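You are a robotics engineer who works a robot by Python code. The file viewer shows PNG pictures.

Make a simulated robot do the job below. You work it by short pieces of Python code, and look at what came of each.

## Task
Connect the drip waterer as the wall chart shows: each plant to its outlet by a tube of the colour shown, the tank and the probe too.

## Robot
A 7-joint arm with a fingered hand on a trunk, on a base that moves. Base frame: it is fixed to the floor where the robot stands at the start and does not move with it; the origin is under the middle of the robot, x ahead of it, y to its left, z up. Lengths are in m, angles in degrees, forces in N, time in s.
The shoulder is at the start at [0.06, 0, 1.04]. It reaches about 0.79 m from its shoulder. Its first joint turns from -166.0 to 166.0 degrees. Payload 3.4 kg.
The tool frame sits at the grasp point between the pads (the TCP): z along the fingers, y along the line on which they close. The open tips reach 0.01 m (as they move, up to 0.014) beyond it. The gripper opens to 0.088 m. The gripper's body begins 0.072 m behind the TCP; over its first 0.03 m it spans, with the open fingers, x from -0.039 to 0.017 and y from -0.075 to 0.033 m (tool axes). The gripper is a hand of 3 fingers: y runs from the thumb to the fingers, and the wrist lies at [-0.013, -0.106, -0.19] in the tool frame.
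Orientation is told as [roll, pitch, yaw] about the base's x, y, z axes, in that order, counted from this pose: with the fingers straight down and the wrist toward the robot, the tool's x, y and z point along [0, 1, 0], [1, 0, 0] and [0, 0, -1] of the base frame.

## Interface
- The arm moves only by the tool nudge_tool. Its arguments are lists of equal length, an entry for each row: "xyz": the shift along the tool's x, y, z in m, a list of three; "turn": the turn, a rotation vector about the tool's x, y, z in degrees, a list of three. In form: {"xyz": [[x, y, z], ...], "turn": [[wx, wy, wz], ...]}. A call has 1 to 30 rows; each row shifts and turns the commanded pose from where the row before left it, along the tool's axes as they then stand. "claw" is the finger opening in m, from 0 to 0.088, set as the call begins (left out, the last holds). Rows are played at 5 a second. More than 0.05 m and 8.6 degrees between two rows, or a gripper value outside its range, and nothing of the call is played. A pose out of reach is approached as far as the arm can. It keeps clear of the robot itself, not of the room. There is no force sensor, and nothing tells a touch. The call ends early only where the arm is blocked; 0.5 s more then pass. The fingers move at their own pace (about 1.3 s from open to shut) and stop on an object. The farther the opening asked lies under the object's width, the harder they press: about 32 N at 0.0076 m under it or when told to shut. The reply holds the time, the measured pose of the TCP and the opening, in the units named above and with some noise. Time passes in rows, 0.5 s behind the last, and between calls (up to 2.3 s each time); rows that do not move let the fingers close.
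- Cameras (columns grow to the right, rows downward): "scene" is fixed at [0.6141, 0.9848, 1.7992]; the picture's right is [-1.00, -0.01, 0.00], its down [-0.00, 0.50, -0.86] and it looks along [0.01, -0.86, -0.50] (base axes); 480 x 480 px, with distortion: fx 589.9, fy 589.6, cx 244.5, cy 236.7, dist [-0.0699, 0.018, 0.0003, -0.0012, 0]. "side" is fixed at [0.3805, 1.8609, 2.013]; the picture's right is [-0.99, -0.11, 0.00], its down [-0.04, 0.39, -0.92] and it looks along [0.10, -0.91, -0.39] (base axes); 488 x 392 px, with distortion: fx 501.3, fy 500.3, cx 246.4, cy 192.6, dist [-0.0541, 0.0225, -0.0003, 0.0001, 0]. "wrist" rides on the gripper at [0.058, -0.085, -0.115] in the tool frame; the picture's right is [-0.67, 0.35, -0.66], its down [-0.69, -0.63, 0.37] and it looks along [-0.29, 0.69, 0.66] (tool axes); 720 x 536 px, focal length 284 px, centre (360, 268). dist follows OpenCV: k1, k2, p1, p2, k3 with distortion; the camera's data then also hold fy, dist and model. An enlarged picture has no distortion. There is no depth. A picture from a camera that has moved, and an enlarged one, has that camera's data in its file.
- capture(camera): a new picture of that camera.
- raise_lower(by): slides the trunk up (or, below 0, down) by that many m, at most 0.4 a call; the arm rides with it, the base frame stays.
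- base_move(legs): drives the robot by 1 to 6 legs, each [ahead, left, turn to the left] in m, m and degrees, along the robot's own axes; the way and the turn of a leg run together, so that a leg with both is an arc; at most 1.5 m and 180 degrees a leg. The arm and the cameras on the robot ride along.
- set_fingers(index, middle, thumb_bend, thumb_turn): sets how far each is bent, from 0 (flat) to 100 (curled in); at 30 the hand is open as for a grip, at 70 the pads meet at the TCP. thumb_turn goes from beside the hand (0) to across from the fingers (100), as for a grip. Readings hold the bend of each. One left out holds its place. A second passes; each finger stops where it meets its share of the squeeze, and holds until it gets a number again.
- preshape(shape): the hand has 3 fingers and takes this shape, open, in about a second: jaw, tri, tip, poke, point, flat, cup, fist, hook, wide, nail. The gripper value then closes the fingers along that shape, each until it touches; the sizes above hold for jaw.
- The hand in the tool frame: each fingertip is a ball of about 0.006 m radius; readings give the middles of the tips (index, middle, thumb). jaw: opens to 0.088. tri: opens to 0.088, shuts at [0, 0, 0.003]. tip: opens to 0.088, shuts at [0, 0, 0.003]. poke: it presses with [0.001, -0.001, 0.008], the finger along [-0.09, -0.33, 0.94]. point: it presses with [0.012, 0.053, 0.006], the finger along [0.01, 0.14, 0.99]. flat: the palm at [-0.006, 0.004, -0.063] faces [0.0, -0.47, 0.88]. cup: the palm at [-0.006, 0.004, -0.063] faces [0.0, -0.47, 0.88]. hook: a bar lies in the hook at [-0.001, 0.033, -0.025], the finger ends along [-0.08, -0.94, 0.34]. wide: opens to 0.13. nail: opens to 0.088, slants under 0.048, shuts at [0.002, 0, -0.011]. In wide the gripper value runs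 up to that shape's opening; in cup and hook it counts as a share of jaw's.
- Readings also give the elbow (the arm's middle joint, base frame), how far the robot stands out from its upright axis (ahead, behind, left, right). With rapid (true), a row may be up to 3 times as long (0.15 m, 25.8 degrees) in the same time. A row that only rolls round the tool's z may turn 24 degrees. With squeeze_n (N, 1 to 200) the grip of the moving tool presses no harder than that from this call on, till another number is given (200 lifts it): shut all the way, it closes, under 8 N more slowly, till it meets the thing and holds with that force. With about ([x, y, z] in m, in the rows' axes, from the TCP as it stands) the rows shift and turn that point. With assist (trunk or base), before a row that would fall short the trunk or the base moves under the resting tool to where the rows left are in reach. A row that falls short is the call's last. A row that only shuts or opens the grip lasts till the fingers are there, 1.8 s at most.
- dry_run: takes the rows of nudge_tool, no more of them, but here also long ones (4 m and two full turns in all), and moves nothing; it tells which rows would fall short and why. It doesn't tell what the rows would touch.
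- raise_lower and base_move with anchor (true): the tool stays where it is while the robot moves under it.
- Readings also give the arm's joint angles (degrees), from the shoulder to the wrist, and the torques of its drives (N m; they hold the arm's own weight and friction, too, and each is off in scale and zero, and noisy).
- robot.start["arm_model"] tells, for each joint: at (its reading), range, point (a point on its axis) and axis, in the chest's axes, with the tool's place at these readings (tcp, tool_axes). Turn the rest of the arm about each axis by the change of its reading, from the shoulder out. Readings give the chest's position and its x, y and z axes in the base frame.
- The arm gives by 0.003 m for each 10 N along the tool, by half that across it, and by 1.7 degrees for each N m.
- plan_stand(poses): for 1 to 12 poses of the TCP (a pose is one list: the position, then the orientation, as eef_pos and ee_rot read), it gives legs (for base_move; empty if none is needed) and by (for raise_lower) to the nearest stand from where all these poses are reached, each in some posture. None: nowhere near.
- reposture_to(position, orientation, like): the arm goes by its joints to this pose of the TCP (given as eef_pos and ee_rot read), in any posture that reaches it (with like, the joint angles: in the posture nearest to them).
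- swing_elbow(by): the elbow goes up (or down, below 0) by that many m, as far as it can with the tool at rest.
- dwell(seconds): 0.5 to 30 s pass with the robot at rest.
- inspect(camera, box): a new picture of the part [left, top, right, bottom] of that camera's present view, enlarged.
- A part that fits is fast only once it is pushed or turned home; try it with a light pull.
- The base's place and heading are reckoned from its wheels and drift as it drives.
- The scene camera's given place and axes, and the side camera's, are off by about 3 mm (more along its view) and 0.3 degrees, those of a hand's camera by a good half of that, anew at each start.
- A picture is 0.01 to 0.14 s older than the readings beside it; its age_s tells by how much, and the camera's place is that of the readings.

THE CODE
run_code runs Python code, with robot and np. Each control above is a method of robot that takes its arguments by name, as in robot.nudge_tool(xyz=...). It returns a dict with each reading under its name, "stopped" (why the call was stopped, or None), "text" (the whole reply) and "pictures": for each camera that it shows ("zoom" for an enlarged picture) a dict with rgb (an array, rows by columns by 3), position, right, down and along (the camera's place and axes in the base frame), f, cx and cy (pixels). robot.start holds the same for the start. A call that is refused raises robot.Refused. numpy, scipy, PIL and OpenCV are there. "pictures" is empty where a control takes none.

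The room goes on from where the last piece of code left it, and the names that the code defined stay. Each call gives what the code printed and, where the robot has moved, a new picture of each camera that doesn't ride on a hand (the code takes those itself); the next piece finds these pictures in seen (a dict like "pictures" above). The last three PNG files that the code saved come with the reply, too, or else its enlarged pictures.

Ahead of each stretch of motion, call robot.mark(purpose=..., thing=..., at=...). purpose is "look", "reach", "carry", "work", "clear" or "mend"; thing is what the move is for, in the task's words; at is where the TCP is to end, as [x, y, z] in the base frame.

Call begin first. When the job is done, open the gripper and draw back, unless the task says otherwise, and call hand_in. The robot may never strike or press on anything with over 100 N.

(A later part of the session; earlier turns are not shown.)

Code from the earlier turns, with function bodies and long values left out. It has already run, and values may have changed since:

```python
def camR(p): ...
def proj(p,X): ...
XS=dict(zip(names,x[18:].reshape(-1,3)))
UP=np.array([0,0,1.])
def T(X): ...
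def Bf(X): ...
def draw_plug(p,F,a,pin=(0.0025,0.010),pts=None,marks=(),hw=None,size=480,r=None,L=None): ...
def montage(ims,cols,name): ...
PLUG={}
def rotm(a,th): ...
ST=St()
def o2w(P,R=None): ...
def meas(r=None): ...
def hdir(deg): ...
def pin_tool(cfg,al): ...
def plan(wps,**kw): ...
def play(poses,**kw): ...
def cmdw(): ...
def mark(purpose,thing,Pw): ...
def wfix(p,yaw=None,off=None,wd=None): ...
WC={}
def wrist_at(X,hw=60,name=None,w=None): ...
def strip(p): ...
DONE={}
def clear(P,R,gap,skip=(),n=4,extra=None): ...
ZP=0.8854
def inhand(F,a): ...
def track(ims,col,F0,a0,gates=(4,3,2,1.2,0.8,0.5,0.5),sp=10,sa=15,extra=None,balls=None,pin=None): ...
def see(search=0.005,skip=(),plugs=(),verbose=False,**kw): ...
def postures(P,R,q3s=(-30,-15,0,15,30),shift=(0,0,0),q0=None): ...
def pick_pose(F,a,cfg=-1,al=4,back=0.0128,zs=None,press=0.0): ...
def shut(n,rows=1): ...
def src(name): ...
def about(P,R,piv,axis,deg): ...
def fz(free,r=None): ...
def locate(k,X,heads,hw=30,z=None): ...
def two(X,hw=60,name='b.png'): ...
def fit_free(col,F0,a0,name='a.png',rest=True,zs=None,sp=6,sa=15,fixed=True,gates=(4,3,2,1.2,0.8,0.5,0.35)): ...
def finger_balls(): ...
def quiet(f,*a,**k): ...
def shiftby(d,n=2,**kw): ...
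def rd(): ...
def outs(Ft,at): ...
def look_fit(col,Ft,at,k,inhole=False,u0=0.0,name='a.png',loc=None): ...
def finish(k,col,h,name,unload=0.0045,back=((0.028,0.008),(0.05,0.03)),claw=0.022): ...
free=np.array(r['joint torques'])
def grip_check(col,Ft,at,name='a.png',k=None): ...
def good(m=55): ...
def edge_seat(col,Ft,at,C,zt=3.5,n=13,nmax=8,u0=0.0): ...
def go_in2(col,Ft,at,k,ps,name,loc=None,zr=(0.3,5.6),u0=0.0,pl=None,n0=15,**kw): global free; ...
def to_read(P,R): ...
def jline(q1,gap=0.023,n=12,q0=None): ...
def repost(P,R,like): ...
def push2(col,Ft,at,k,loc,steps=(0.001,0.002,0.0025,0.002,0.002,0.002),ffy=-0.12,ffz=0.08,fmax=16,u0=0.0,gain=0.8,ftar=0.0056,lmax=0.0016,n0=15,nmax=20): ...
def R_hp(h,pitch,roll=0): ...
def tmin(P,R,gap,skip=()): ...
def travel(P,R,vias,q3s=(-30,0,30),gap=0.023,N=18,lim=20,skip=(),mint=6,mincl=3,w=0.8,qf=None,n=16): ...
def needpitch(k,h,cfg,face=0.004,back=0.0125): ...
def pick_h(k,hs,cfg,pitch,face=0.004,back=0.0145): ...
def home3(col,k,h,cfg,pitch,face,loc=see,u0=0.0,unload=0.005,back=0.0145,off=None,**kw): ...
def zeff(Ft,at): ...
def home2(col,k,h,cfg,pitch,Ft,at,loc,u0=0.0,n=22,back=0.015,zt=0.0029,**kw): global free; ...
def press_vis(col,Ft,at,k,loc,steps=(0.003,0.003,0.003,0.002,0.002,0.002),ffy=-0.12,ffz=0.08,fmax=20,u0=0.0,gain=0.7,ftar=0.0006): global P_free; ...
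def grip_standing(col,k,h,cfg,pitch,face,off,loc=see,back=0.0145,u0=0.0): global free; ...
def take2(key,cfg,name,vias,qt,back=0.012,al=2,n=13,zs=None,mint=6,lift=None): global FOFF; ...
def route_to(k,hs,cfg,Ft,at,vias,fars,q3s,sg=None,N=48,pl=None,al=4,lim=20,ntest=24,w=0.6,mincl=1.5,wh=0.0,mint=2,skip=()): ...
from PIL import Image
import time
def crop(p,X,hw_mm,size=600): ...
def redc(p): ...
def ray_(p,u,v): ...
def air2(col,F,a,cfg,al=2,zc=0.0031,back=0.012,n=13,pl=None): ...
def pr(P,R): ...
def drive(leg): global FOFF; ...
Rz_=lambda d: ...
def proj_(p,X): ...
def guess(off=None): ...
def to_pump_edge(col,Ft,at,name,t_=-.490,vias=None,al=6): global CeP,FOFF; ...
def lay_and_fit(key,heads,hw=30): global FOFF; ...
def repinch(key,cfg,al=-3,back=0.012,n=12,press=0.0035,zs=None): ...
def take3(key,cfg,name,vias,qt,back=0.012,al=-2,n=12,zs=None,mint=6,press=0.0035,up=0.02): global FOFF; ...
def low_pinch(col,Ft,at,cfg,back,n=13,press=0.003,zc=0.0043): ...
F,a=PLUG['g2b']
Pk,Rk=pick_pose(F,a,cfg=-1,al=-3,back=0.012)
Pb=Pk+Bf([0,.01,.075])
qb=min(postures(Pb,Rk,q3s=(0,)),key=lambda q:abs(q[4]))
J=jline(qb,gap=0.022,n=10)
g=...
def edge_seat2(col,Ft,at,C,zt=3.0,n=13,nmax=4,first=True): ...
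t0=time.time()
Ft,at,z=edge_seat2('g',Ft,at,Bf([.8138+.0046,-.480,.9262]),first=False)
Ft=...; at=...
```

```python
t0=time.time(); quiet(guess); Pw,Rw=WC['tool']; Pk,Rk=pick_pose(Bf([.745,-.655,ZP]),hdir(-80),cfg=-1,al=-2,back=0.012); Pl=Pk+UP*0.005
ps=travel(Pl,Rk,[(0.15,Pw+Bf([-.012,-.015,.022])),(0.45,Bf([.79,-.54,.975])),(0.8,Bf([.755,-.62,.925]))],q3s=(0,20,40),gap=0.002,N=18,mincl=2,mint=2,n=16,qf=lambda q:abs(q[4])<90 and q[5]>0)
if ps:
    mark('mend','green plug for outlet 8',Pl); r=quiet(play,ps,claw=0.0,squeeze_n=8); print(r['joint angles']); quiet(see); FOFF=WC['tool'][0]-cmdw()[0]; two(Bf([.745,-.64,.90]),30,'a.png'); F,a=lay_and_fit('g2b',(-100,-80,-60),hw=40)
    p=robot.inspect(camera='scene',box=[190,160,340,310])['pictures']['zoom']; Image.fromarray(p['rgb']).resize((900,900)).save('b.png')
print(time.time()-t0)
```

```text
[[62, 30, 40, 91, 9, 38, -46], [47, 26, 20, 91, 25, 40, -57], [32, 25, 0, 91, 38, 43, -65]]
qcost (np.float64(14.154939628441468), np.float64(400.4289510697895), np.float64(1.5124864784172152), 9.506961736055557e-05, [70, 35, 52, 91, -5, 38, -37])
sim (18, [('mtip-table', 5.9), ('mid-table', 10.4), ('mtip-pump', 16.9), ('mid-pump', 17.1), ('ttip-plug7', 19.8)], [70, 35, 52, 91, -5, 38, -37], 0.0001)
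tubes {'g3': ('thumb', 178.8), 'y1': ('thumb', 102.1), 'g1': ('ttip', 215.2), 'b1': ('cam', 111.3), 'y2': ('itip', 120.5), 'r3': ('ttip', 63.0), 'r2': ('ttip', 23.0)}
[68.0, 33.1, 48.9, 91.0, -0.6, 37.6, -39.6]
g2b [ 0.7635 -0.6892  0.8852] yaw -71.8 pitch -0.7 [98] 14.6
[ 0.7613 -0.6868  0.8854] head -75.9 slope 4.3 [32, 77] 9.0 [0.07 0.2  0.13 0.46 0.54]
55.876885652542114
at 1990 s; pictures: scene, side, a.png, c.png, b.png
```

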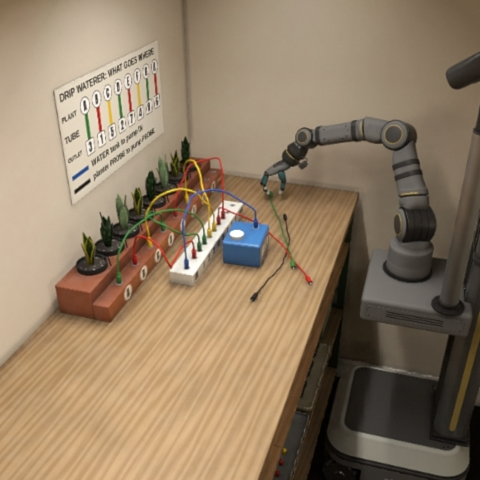

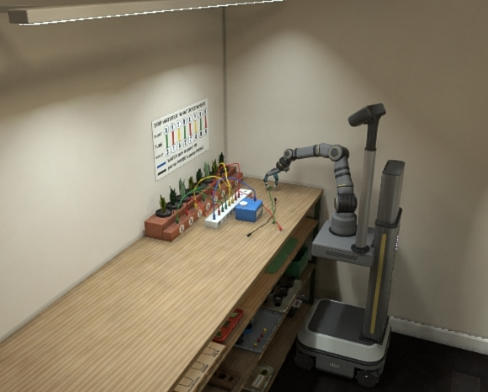

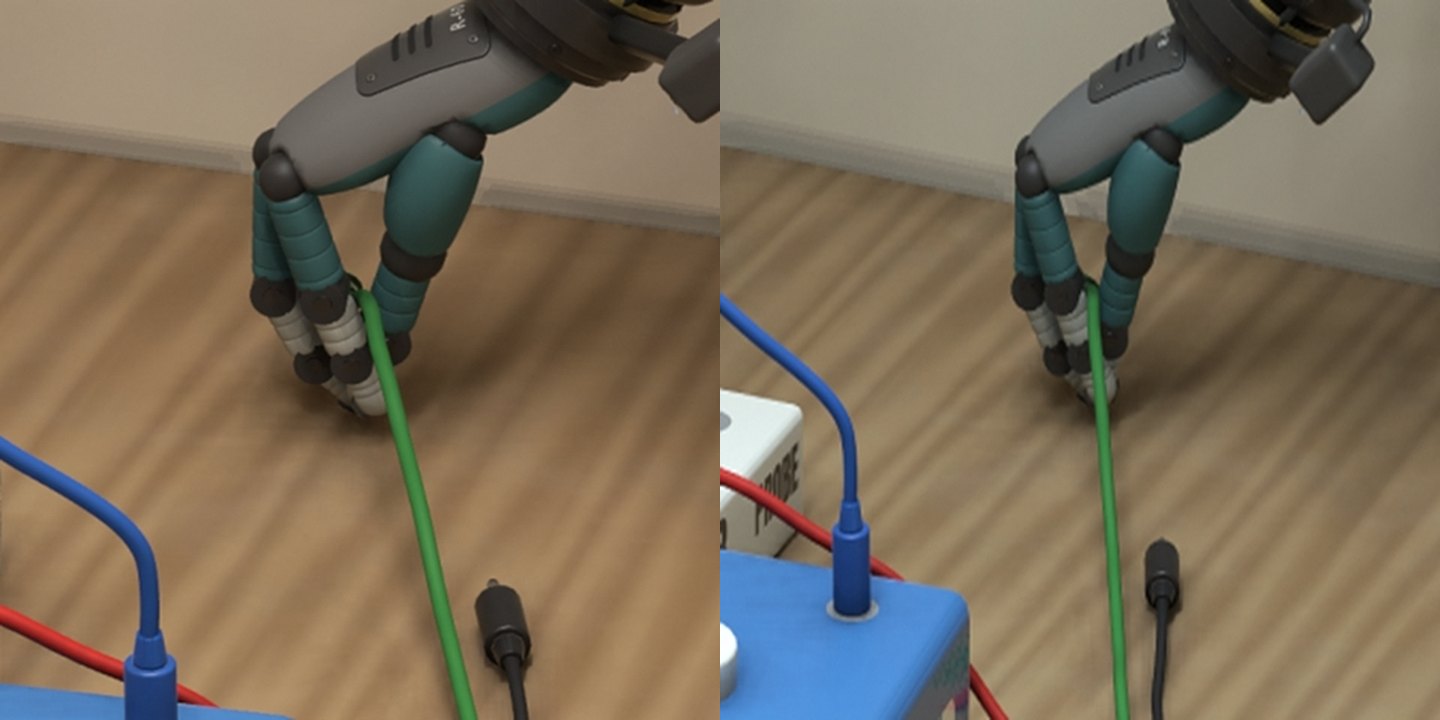

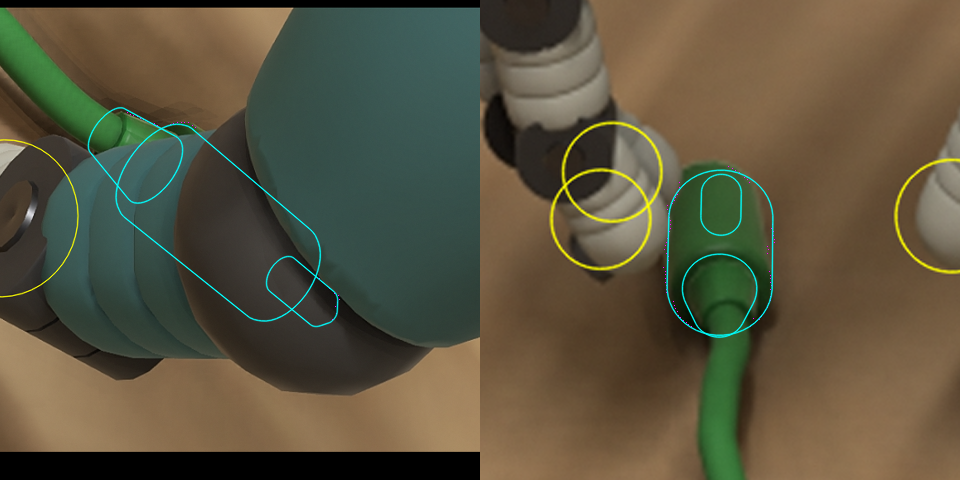

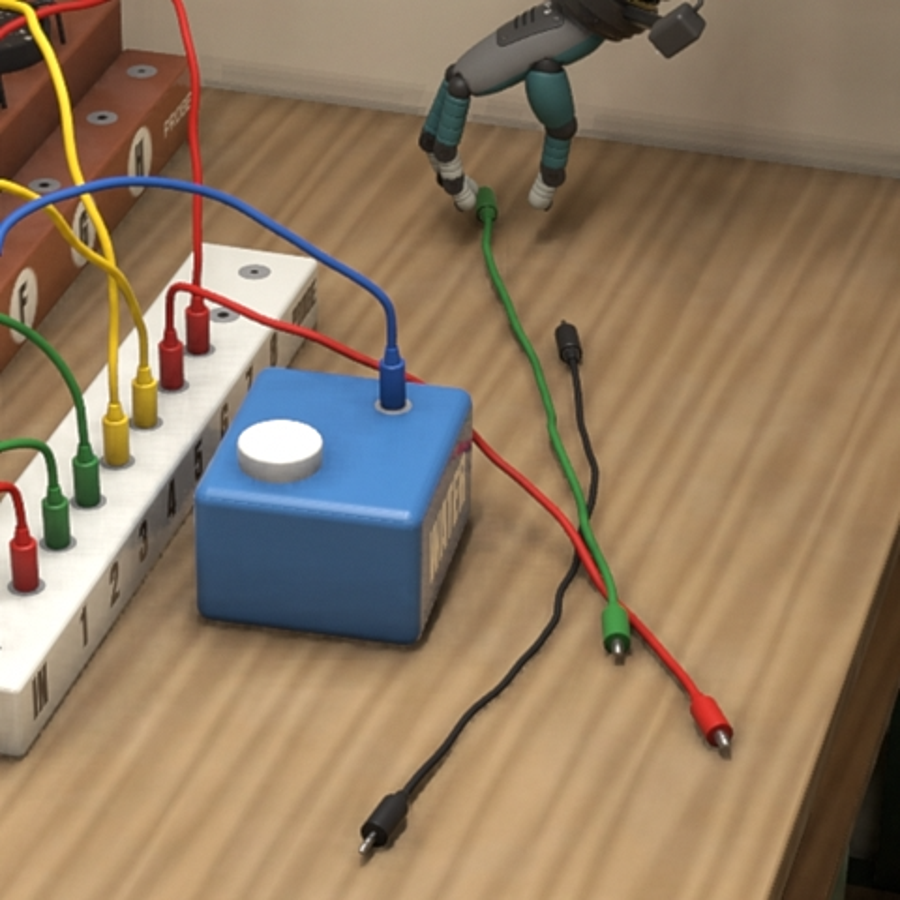

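```python
def low_pinch(col,Ft,at,cfg,back,n=13,press=0.003,zc=0.0043,turn=True):
    Pw,Rw=WC['tool']; M=Ft-back*at; e=Rw@np.array([M[0]+0.002,M[1]+0.0008,0])+Rw[:,2]*(M[2]-zc); Pc,Rc=cmdw(); yaw=np.arctan2(at[1]*cfg,abs(at[0])); R2=rotm(Rw[:,2],yaw)@Rc if abs(yaw)>0.03 and turn else Rc; f0=(rd()-T(Pc))[2]
    r=quiet(play,plan([(Pc+e*[1,1,0],R2,1.5),(Pc+e-UP*press,R2,2)])); d=(rd()-T(cmdw()[0]))[2]-f0; print('down',rd(),round(d*1000,1),round(f0*1000,1),r['stopped'])
    if d<0.0012: shiftby(-UP*min(0.002,0.0018-d),1); print('down',rd(),round(((rd()-T(cmdw()[0]))[2]-f0)*1000,1))
    quiet(shut,7); quiet(shut,10); Pc,Rc=cmdw(); quiet(play,plan([(Pc+UP*0.006,Rc,2)])); quiet(play,plan([(Pc+UP*0.018,Rc,2)]),claw=0.0,squeeze_n=n)
    return grip_check(col,np.array([cfg*back-0.002,-0.0007,0.005]),pin_tool(cfg,0))
t0=time.time(); F,a=Bf([.7635,-.6892,.8852]),hdir(-72); M=F-0.012*a
for hh in (-72,-76,-80,-84):
    Pk,Rk=pick_pose(M+0.012*hdir(hh),hdir(hh),cfg=-1,al=-2,back=0.012); c=[x for x in clear(Pk,Rk,0.022,n=6) if 'rwall' in x[0]][0]; print(hh,c)
    if c[1]>9: break
mark('mend','green plug for outlet 8',Pk); r=quiet(play,plan([(Pk-FOFF+UP*0.014,Rk,3)]),claw=0.022,squeeze_n=20); quiet(guess)
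F,a=fit_free('g',F,a,name='c.png',sa=5); PLUG['g2b']=(F,a); Ft,at=inhand(F,a); print(np.round(Ft*1000,1),np.round(at,3))
if WC['ne'][0]>50:
    Ft,at,z,al_=low_pinch('g',Ft,at,-1,0.012,n=12,press=0.0035,turn=False); o=outs(Ft,at); print(ST.last['fingertips'],'mean out',o)
    if good() and 0.4<o<2.15 and z<5.3:
        Pw,Rw=WC['tool']; far=Bf([.62,-.36,ZP])
        ps=route_to('8',(40,36),-1,Ft,at,[(0.2,Pw+Bf([.012,.03,.03])),(0.55,Bf([.80,-.56,.975])),(0.85,Bf([.835,-.457,.972]))],[far,far],(15,40),al=7,w=0.7,mint=0,sg=-1,N=16)
        if ps: Ft,at,face=go_in2('g',Ft,at,'8',ps,'green plug into outlet 8',n0=14,nmax=16,ftar=0.005); two(XS['8']+UP*0.015,14,'b.png')
print(time.time()-t0)
```

```text
-72 ('wrist-rwall', -12.9)
-76 ('wrist-rwall', -6.2)
-80 ('wrist-rwall', 0.6)
-84 ('wrist-rwall', 7.7)
[ 0.7668 -0.6875  0.8854] head -68.9 slope 2.5 [109, 18] 9.8 [0.22 0.22 0.41 1.18 1.69]
[-12.9   6.3  18.1] [-0.964  0.267  0.005]
down [ 0.7628 -0.674   0.8891] 2.0 0.0 None
  t 1996.9 z 4.88 al 0.3 ay 0.07 face x -12.2 out [1.7 2.5 3.2] n [64, 53] gap 0.0092
[[0.0052, 0.0091, 0.0031], [-0.009, 0.0104, 0.0024], [0.0012, -0.0109, 0.0017]] mean out 2.6471666351072676
26.153337001800537
at 1997 s; pictures: scene, side, c.png, a.png
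```

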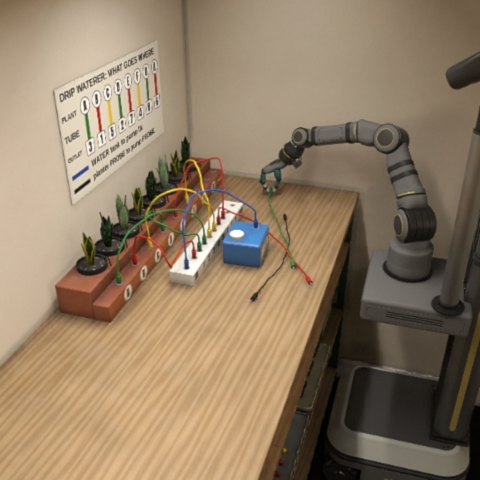

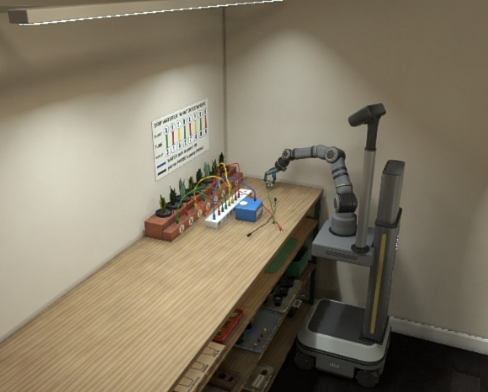

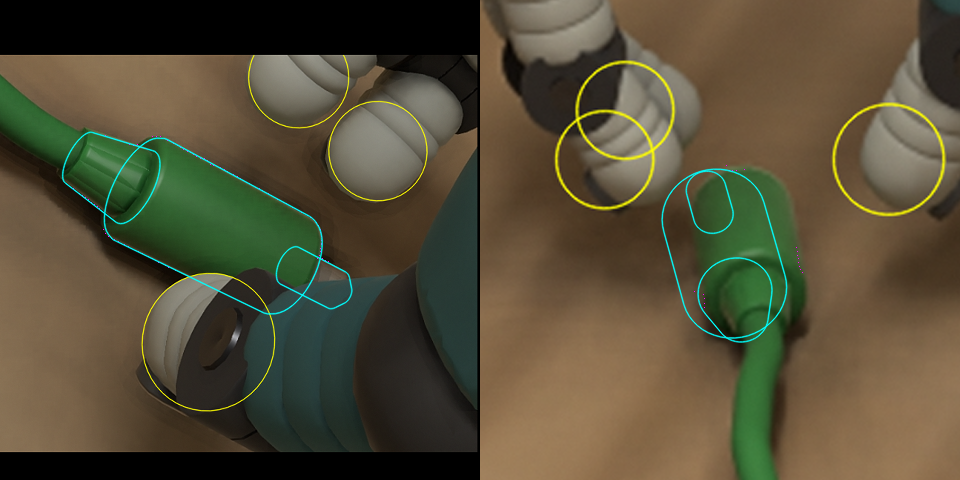

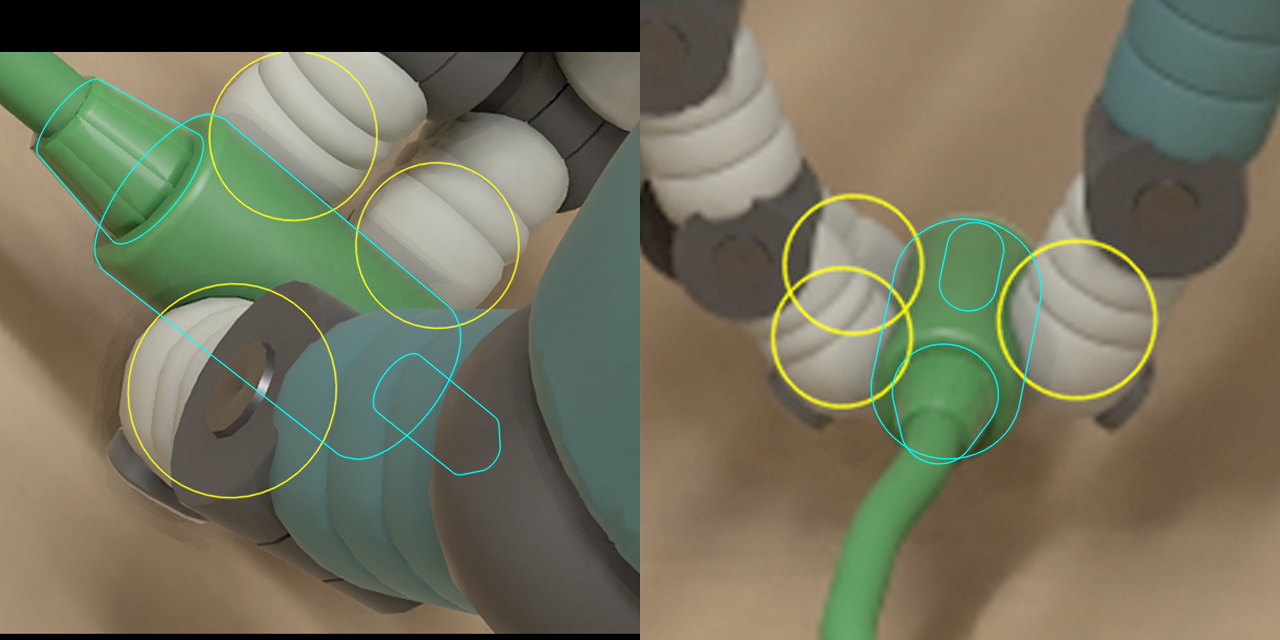

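```python
t0=time.time(); Pw,Rw=WC['tool']; far=Bf([.62,-.36,ZP])
ps=route_to('8',(40,36),-1,Ft,at,[(0.2,Pw+Bf([.012,.035,.02])),(0.55,Bf([.80,-.555,.965])),(0.85,Bf([.835,-.457,.97]))],[far,far],(15,40),al=7,w=0.7,mint=0,sg=-1,N=16)
if ps: Ft,at,face=go_in2('g',Ft,at,'8',ps,'green plug into outlet 8',n0=14,nmax=15,ftar=0.005); two(XS['8']+UP*0.015,14,'b.png')
print(time.time()-t0)
```

```text
[(36, [40, 35, 40, 119, -4, -53, 74]), (40, [42, 35, 40, 118, -12, -50, 78]), (36, [18, 28, 15, 119, -4, -53, 88]), (40, [20, 29, 15, 118, -12, -53, 93])]
h 36 cost 0.95 rot 142 4.7 s end clear [('mid-pump', -7.0), ('mtip-pump', 0.7), ('wrist-table', 7.4)] tilt [-0. -0.]
plug [(-78, 1), (-77, 0), (-75, -4), (-83, -8), (-93, -4), (-100, 6), (-102, 21), (-98, 39), (-88, 59), (-81, 75), (-42, 88), (-132, 90)]
out [ 0.24  0.22  0.2   0.14  0.1   0.06 -0.   -0.1  -0.24 -0.34 -0.43 -0.45]
qcost (np.float64(8.82795999153911), np.float64(374.7550512160765), np.float64(3.4216692077089363), 9.686046839831143e-05, [63, 62, 70, 118, -4, -50, 39])
sim (25, [('mid-pump', 2.0), ('palm-pump', 10.3), ('mtip-pump', 10.6), ('wrist-table', 15.8), ('wrist-rwall', 16.2)], [63, 62, 70, 118, -4, -50, 39], 0.0001)
tubes {'g3': ('thumb', 177.1), 'y1': ('ttip', 100.0), 'g1': ('ttip', 213.3), 'b1': ('cam', 112.8), 'y2': ('itip', 118.9), 'r3': ('ttip', 60.3), 'r2': ('ttip', 20.5)}
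  tip [ 0.04 -2.3   4.86] tilt [-2.4 -1.8] Mt [-0.2 -0.4  4.6] al -3.2 [67, 113] 12.3 t-c [-3.4 -4.6 -0.1] gap 0.0088
  tip [ 0.03 -2.29  4.87] tilt [-2.4 -1.7] Mt [-0.2 -0.4  4.6] al -3.2 [67, 113] 12.2 t-c [-3.4 -4.6 -0.1] gap 0.0088
  tip [0.03 3.3  2.72] tilt [1.4 0.8] Mt [ 0.1 -0.5  4.2] al -0.2 [75, 78] 14.3 t-c [-3.8 -1.5 -0.2] gap 0.0095
HALT
60.2282280921936
at 2003 s; pictures: scene, side, a.png, b.png
```

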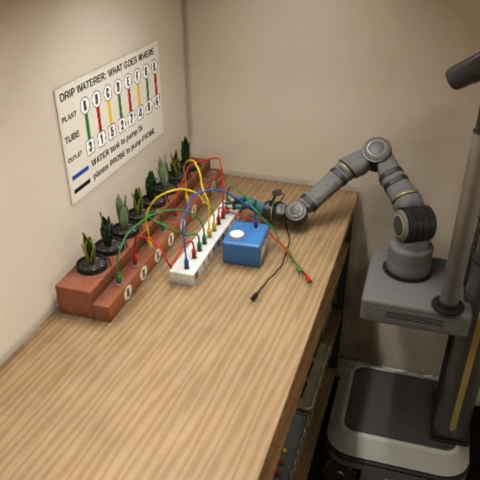

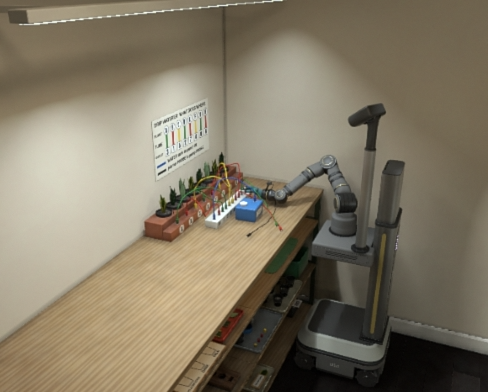

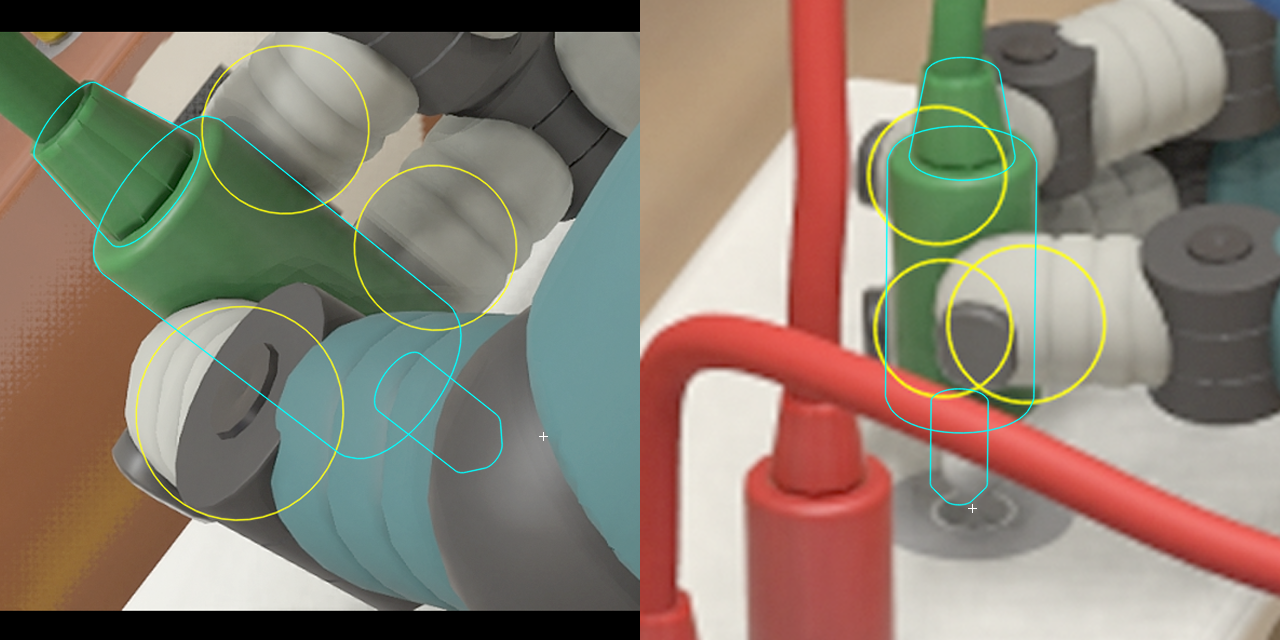

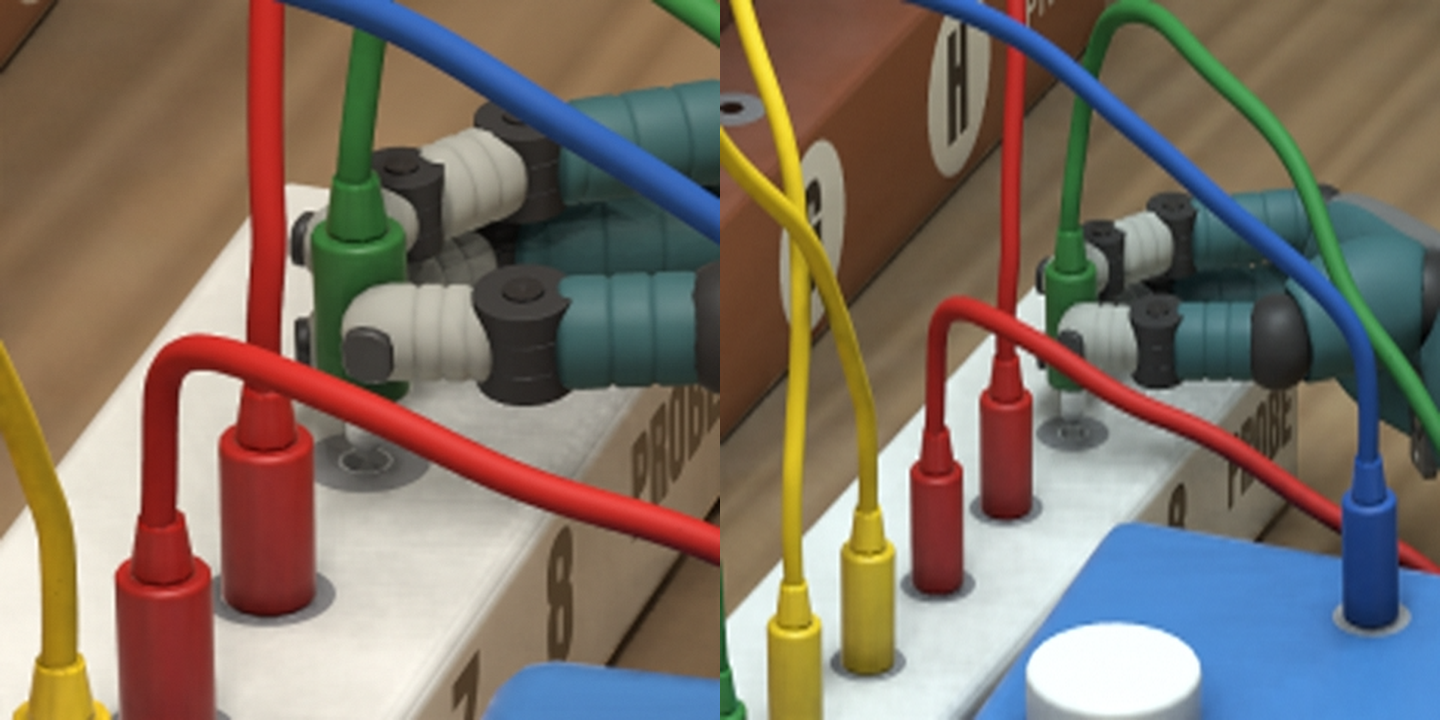

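```python
t0=time.time(); print([o[0] for o in WC['obs']],WC['ne'],fz(free)); print(src('plug_obs'))
Pc,Rc=cmdw(); Pw,Rw=WC['tool']; tip=Pw+Rw@(Ft+0.007*at); ax=np.cross(hdir(36),UP); P2,R2=about(Pw,Rw,tip,ax,-6.0)
if R2[2,2]>Rw[2,2]: P2,R2=about(Pw,Rw,tip,ax,6.0)
P2=P2+Bf([0,-.0025,.0005]); print(clear(P2-UP*0.0065,R2,0.008,n=3)); r=quiet(play,plan([(P2+Pc-Pw,R2@Rw.T@Rc,2)])); free=np.array(r['joint torques'])
see(verbose=True,plugs=('7','F','E')); Image.fromarray(WC['w']['rgb']).save('c.png'); loc8=lambda:see(plugs=('7','F'))
Ft,at,e=look_fit('g',Ft,at,'8',loc=loc8); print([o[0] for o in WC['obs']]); print(time.time()-t0)
```

```text
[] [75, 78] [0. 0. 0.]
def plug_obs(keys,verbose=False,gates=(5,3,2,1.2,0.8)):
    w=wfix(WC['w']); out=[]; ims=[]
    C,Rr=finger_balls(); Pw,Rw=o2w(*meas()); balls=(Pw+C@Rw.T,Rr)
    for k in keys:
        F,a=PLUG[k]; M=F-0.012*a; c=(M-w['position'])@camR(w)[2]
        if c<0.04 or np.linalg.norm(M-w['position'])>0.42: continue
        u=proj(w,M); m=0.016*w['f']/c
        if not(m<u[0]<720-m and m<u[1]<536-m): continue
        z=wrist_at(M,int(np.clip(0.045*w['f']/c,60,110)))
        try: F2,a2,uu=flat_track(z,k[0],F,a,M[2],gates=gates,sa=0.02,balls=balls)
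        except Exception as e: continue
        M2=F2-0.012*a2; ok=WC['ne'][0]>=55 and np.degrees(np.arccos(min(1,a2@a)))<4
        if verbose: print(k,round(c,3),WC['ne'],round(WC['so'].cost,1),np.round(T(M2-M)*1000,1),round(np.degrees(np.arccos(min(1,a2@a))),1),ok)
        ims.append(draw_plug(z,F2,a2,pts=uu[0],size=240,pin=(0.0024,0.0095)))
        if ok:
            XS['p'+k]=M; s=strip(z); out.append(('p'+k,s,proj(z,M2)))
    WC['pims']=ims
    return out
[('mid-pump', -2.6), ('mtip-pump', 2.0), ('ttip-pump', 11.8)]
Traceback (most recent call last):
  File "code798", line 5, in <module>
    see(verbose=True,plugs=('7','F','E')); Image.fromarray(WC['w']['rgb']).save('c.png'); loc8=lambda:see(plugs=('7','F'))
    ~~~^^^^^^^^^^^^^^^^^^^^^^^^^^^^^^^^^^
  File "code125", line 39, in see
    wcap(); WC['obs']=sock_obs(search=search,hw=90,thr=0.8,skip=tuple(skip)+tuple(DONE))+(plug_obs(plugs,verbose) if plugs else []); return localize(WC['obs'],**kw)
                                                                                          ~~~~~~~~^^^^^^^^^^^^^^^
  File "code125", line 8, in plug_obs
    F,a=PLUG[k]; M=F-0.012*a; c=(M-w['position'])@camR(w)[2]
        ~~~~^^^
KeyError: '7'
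at 2005 s; pictures: scene, side, 8926_zoom.png, 8927_zoom.png, 8928_zoom.png
```

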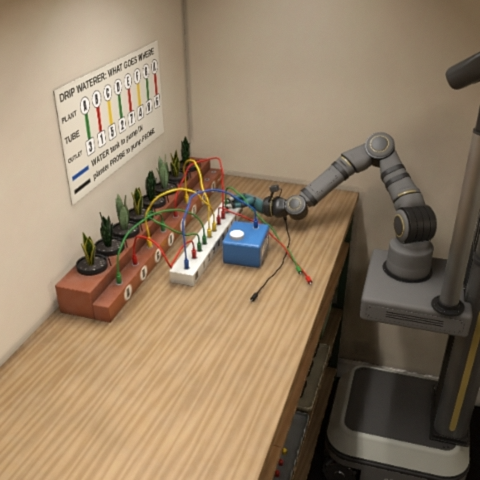

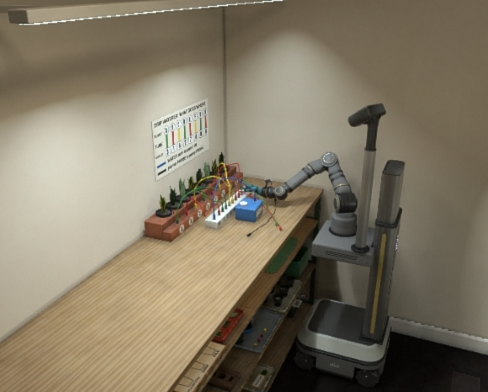

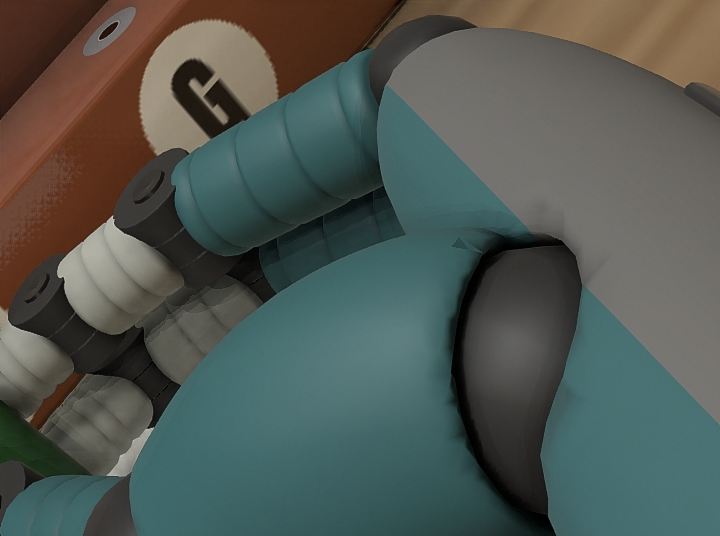

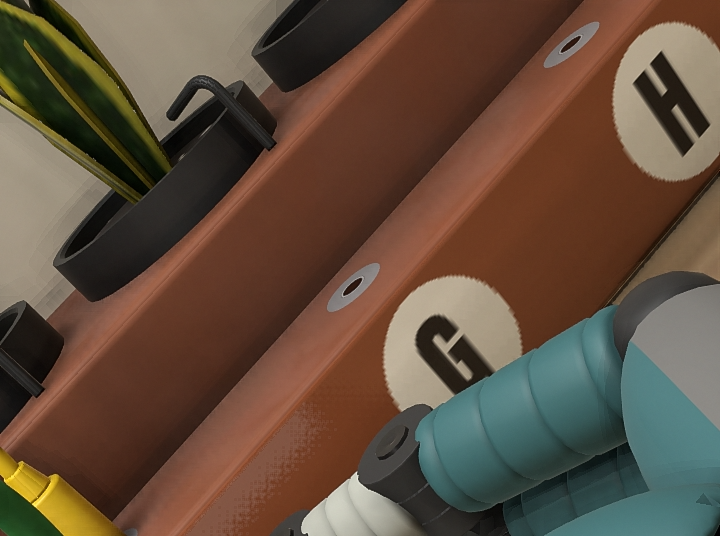

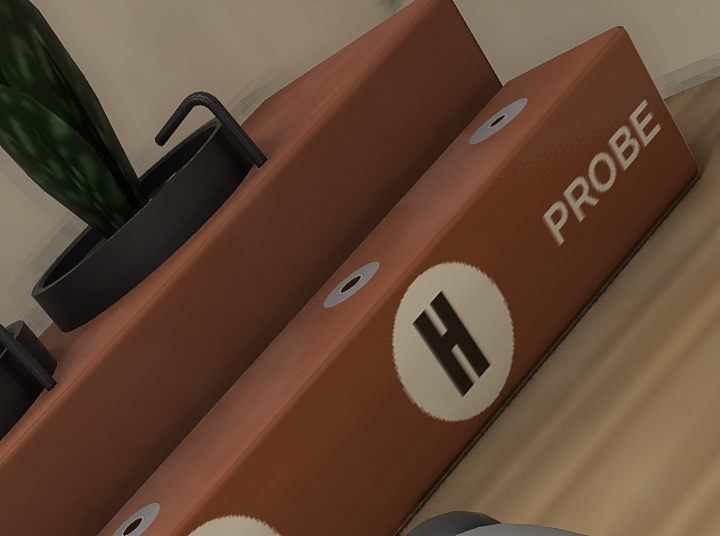

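```python
t0=time.time(); print(src('sock_obs'))
def plug_obs(keys,verbose=False,gates=(5,3,2,1.2,0.8,0.5)):
    w=wfix(WC['w']); out=[]; ims=[]; C,Rr=finger_balls(); Pw,Rw=o2w(*meas()); balls=(Pw+C@Rw.T,Rr+0.001)
    for k in keys:
        F=XS[k]-UP*0.0003; a=-UP; M=F-0.012*a; v=M-w['position']; c=v@camR(w)[2]; dist=np.linalg.norm(v); v=v/dist
        if c<0.04 or dist>0.36: continue
        u=proj(w,M); m=0.016*w['f']/c
        if not(m<u[0]<720-m and m<u[1]<536-m): continue
        z=wrist_at(M,int(np.clip(0.04*w['f']/c,60,110)))
        try: F2,a2,uu=track([z],DONE[k],F,a,gates=gates,sp=10,sa=0.7,extra=lambda F_,a_:[((F_-0.012*a_-M)@v)/0.0015],balls=balls)
        except Exception as e: continue
        M2=F2-0.012*a2; ok=WC['ne'][0]>=50 and WC['so'].cost<0.3*WC['ne'][0] and np.linalg.norm(M2-M)<0.007
        if verbose: print(k,round(c,3),WC['ne'],round(WC['so'].cost,1),np.round(T(M2-M)*1000,1),ok); ims.append(draw_plug(z,F2,a2,pts=uu[0],size=320,pin=(0.0024,0.001)))
        if ok: XS['p'+k]=M; out.append(('p'+k,strip(z),proj(z,M2)))
    WC['pims']=ims; return out
see(verbose=True,plugs=('7','6','F','E'),sp=0.003); montage(WC['pims'],4,'c.png'); loc8=lambda:see(plugs=('7','F'),sp=0.003)
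Ft,at,e=look_fit('g',Ft,at,'8',loc=lambda:None); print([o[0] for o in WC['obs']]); print(time.time()-t0)
```

```text
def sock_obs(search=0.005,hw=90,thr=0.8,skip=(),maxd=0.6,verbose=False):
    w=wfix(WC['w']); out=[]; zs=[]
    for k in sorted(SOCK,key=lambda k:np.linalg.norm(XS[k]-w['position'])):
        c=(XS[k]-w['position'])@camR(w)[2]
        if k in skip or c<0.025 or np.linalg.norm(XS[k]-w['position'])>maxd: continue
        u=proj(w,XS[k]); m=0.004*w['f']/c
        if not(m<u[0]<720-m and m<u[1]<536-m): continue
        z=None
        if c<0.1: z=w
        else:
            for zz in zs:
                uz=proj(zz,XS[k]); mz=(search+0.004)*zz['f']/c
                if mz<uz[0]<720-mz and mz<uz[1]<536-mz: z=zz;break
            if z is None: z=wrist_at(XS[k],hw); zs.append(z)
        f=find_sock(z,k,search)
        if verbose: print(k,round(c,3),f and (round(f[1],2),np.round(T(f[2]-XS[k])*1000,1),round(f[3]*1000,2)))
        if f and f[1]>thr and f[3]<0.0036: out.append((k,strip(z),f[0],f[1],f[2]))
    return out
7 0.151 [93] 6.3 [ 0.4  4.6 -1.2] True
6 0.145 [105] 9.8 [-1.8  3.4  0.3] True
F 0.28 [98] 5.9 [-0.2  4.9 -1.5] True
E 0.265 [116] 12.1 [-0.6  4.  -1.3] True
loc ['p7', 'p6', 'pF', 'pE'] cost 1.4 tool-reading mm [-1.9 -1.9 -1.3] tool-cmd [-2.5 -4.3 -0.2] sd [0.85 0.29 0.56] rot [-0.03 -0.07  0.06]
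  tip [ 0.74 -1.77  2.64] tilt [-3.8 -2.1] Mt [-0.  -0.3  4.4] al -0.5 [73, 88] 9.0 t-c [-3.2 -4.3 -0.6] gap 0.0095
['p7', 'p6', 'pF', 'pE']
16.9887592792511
at 2005 s; pictures: c.png, a.png
```

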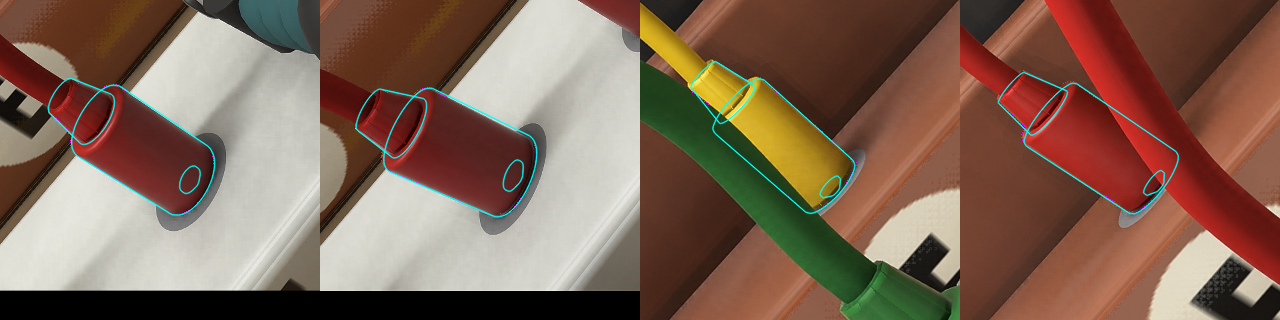

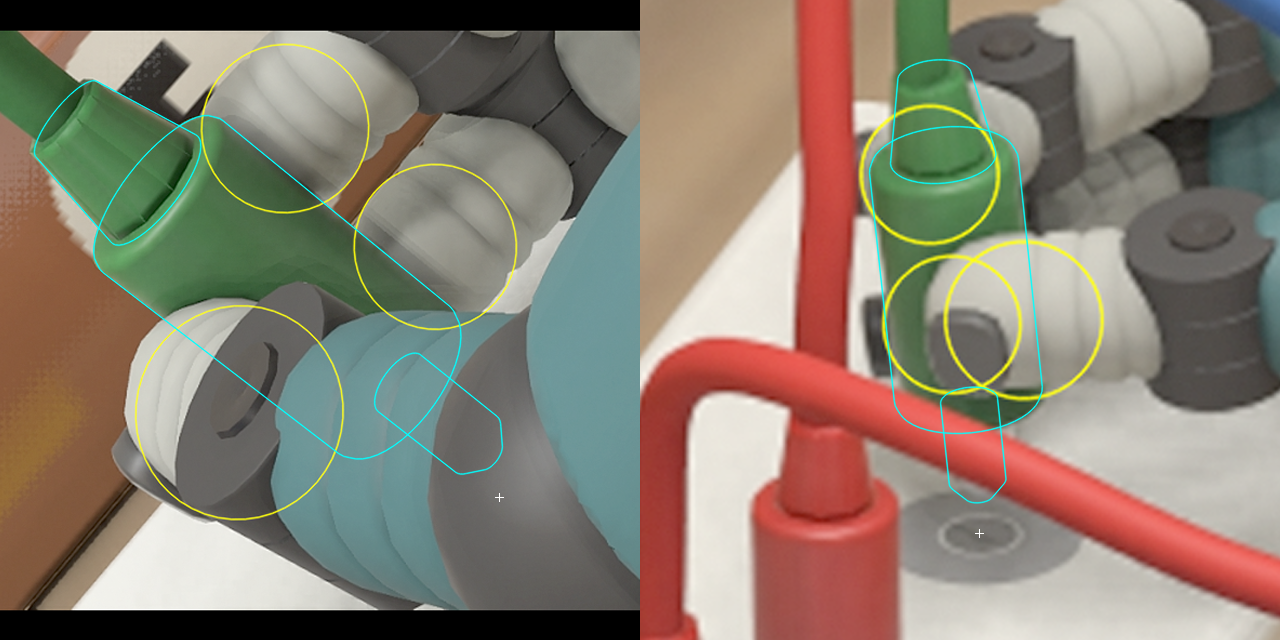

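```python
t0=time.time(); loc8=lambda:see(plugs=('7','F'),sp=0.003,skip=('8','PR','G','H','PP')); mark('work','green plug into outlet 8',XS['8']+UP*0.018)
Pc,Rc=cmdw(); r=quiet(play,plan([(Pc-e+UP*0.0006,Rc,1.5),(Pc-e-UP*0.003,Rc,1.5)])); print('  mouth',rd(),fz(free))
Ft,at,face=push2('g',Ft,at,'8',loc8,n0=14,nmax=15,ftar=0.0052,steps=(0.0015,0.002,0.0025,0.002,0.002)); two(XS['8']+UP*0.015,14,'b.png'); print(time.time()-t0)
```

```text
mouth [ 0.8436 -0.4435  0.9398] [ 3.4 -0.9  2. ]
   face 8.2 tilt [-13.2  -1.4] Mt [ 0.4 -0.6  3.8] al -7.8 [71, 2] 5.4
push 1.5 n 14.0 dz -1.3 [ 0.8425 -0.4432  0.9385] force [ 6.3 -1.9  4.4] tip x [ 6.  -9.2  1.1] pitch [4, -5] None
   face 6.8 tilt [-1.8 -1.1] Mt [ 0.6 -0.1  4.2] al 2.0 [71, 86] 7.9
push 3.5 n 14.0 dz -0.4 [ 0.841  -0.4444  0.9381] force [ 5.5 -2.9  6.7] tip x [ 6.  -9.5  1.1] pitch [5, -5] None
   face 6.1 tilt [-0.   0.7] Mt [ 1.3 -0.3  3.9] al 4.9 [72, 88] 7.4
push 6.0 n 15.0 dz -0.3 [ 0.8416 -0.4442  0.9378] force [ 7.5 -4.1 10.5] tip x [ 5.3 -8.5  2.5] pitch [5, -5] None
   face 4.8 tilt [-1.4  1.7] Mt [ 1.8 -0.3  3.8] al 4.9 [66, 89] 8.7
53.979509353637695
at 2008 s; pictures: scene, side, a.png, b.png
```

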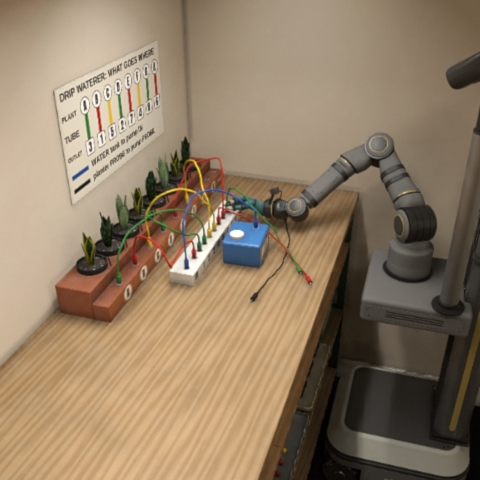

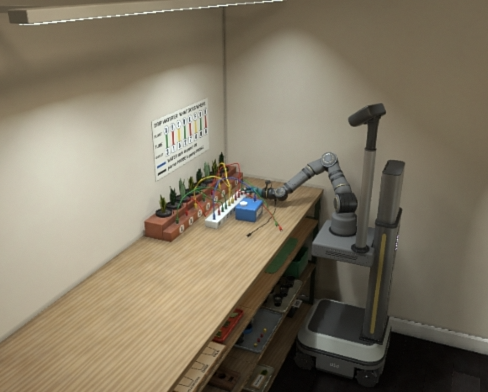

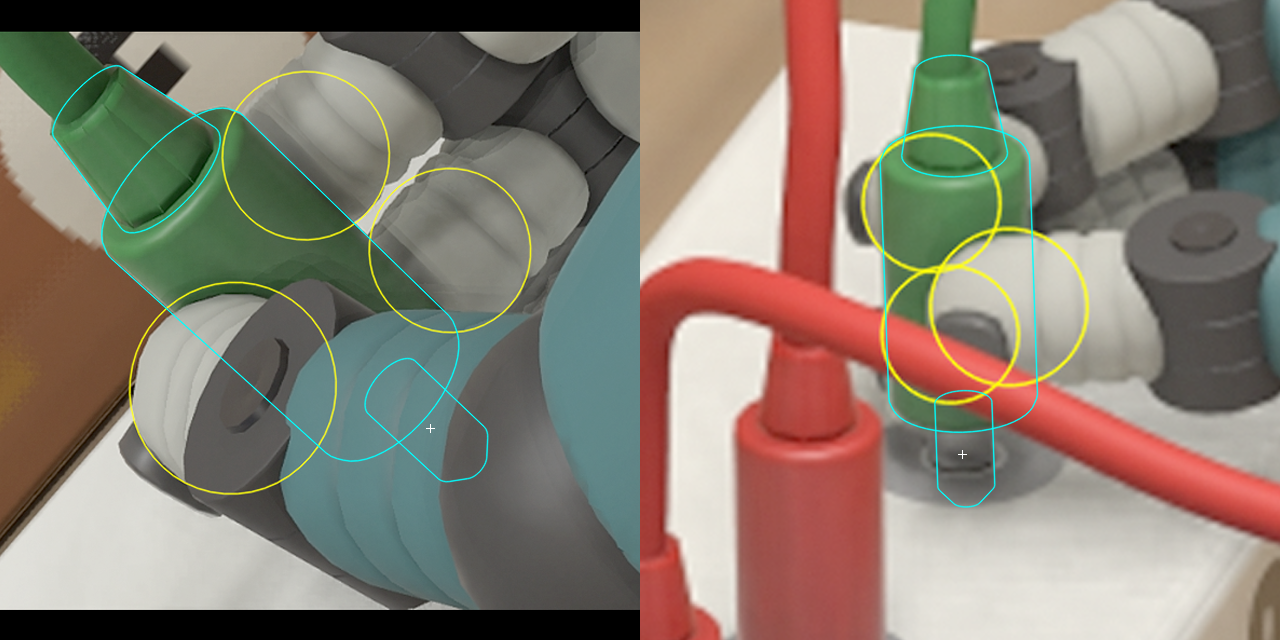

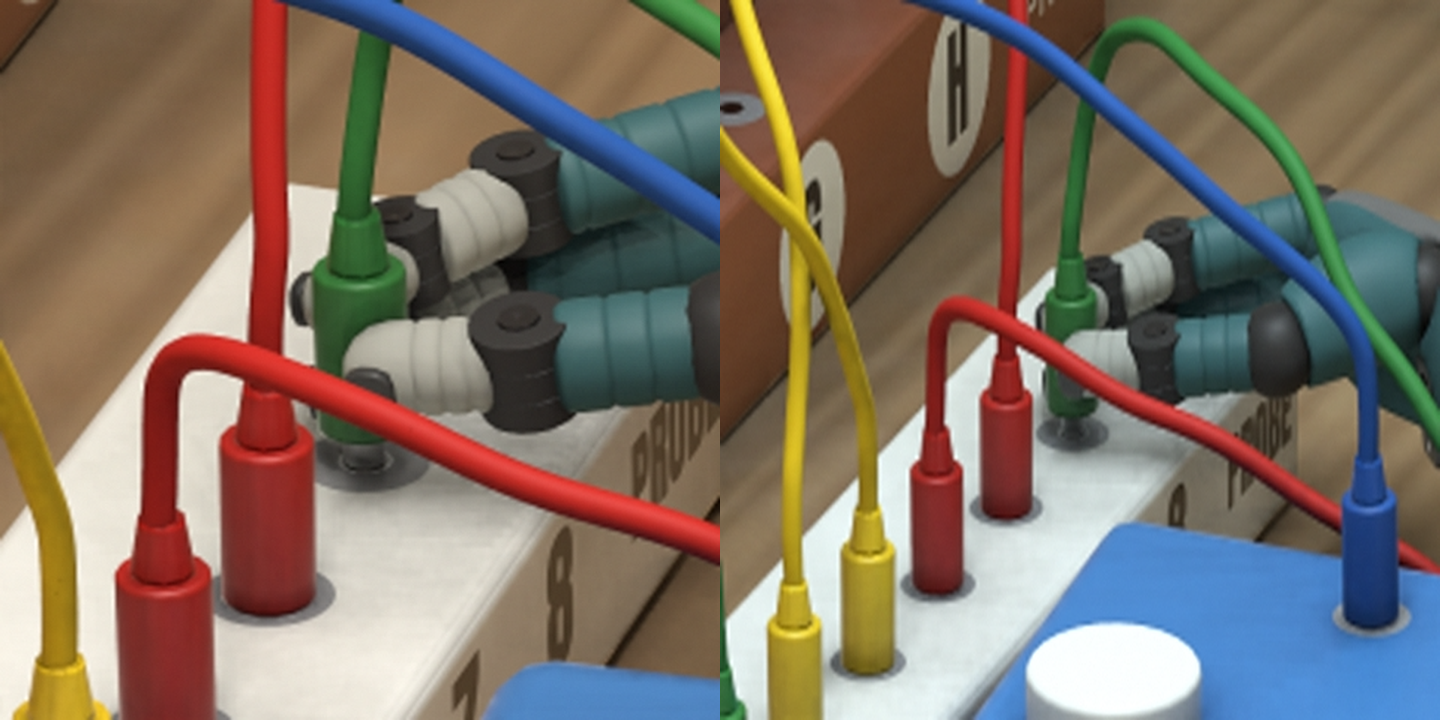

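```python
t0=time.time(); Ft,at,face=home3('g','8',38,-1,9,0.0049,loc=loc8,unload=0.005,back=0.0145,off=Bf([-.003,-.004,-.0006]))
if face is not None and face<0.0008:
    im=finish('8','g',38,'green plug in outlet 8',unload=0.008,back=((0.028,0.01),(0.06,0.03))); montage([im,locate('g2a',Bf([.57,-.23,ZP]),(95,110,125),hw=40),locate('r3a',Bf([.525,-.19,ZP]),(110,125),hw=30)],3,'c.png')
p=robot.inspect(camera='scene',box=[180,150,340,310])['pictures']['zoom']; Image.fromarray(p['rgb']).resize((1000,1000)).save('b.png')
print(time.time()-t0)
```

```text
clear [('mid-pump', 0.7), ('mtip-pump', 1.2), ('ttip-pump', 9.3)]
  grip point [-1.4 -2.5  3.6] face [-0.6  0.1  5. ] tilt [ 1.6 -3.1] [83, 81] 8.8 t-c [-3.5 -4.6 -1.1]
   face 5.6 tilt [ 4.1 -6.8] Mt [-2.9 -2.   0.1] al 8.8 [56, 70] 15.1
   zeff -0.5
   face 5.1 tilt [ 3.4 -3.5] Mt [-4.2 -0.6  6.3] al 10.2 [47, 75] 7.8
   zeff 5.4
   face 6.4 tilt [ 5.3 -8.4] Mt [-3.6 -3.9 -5.9] al 8.7 [9, 56] 7.6
   zeff -6.5
HALT z
84.19150710105896
at 2021 s; pictures: scene, side, a.png, b.png
```

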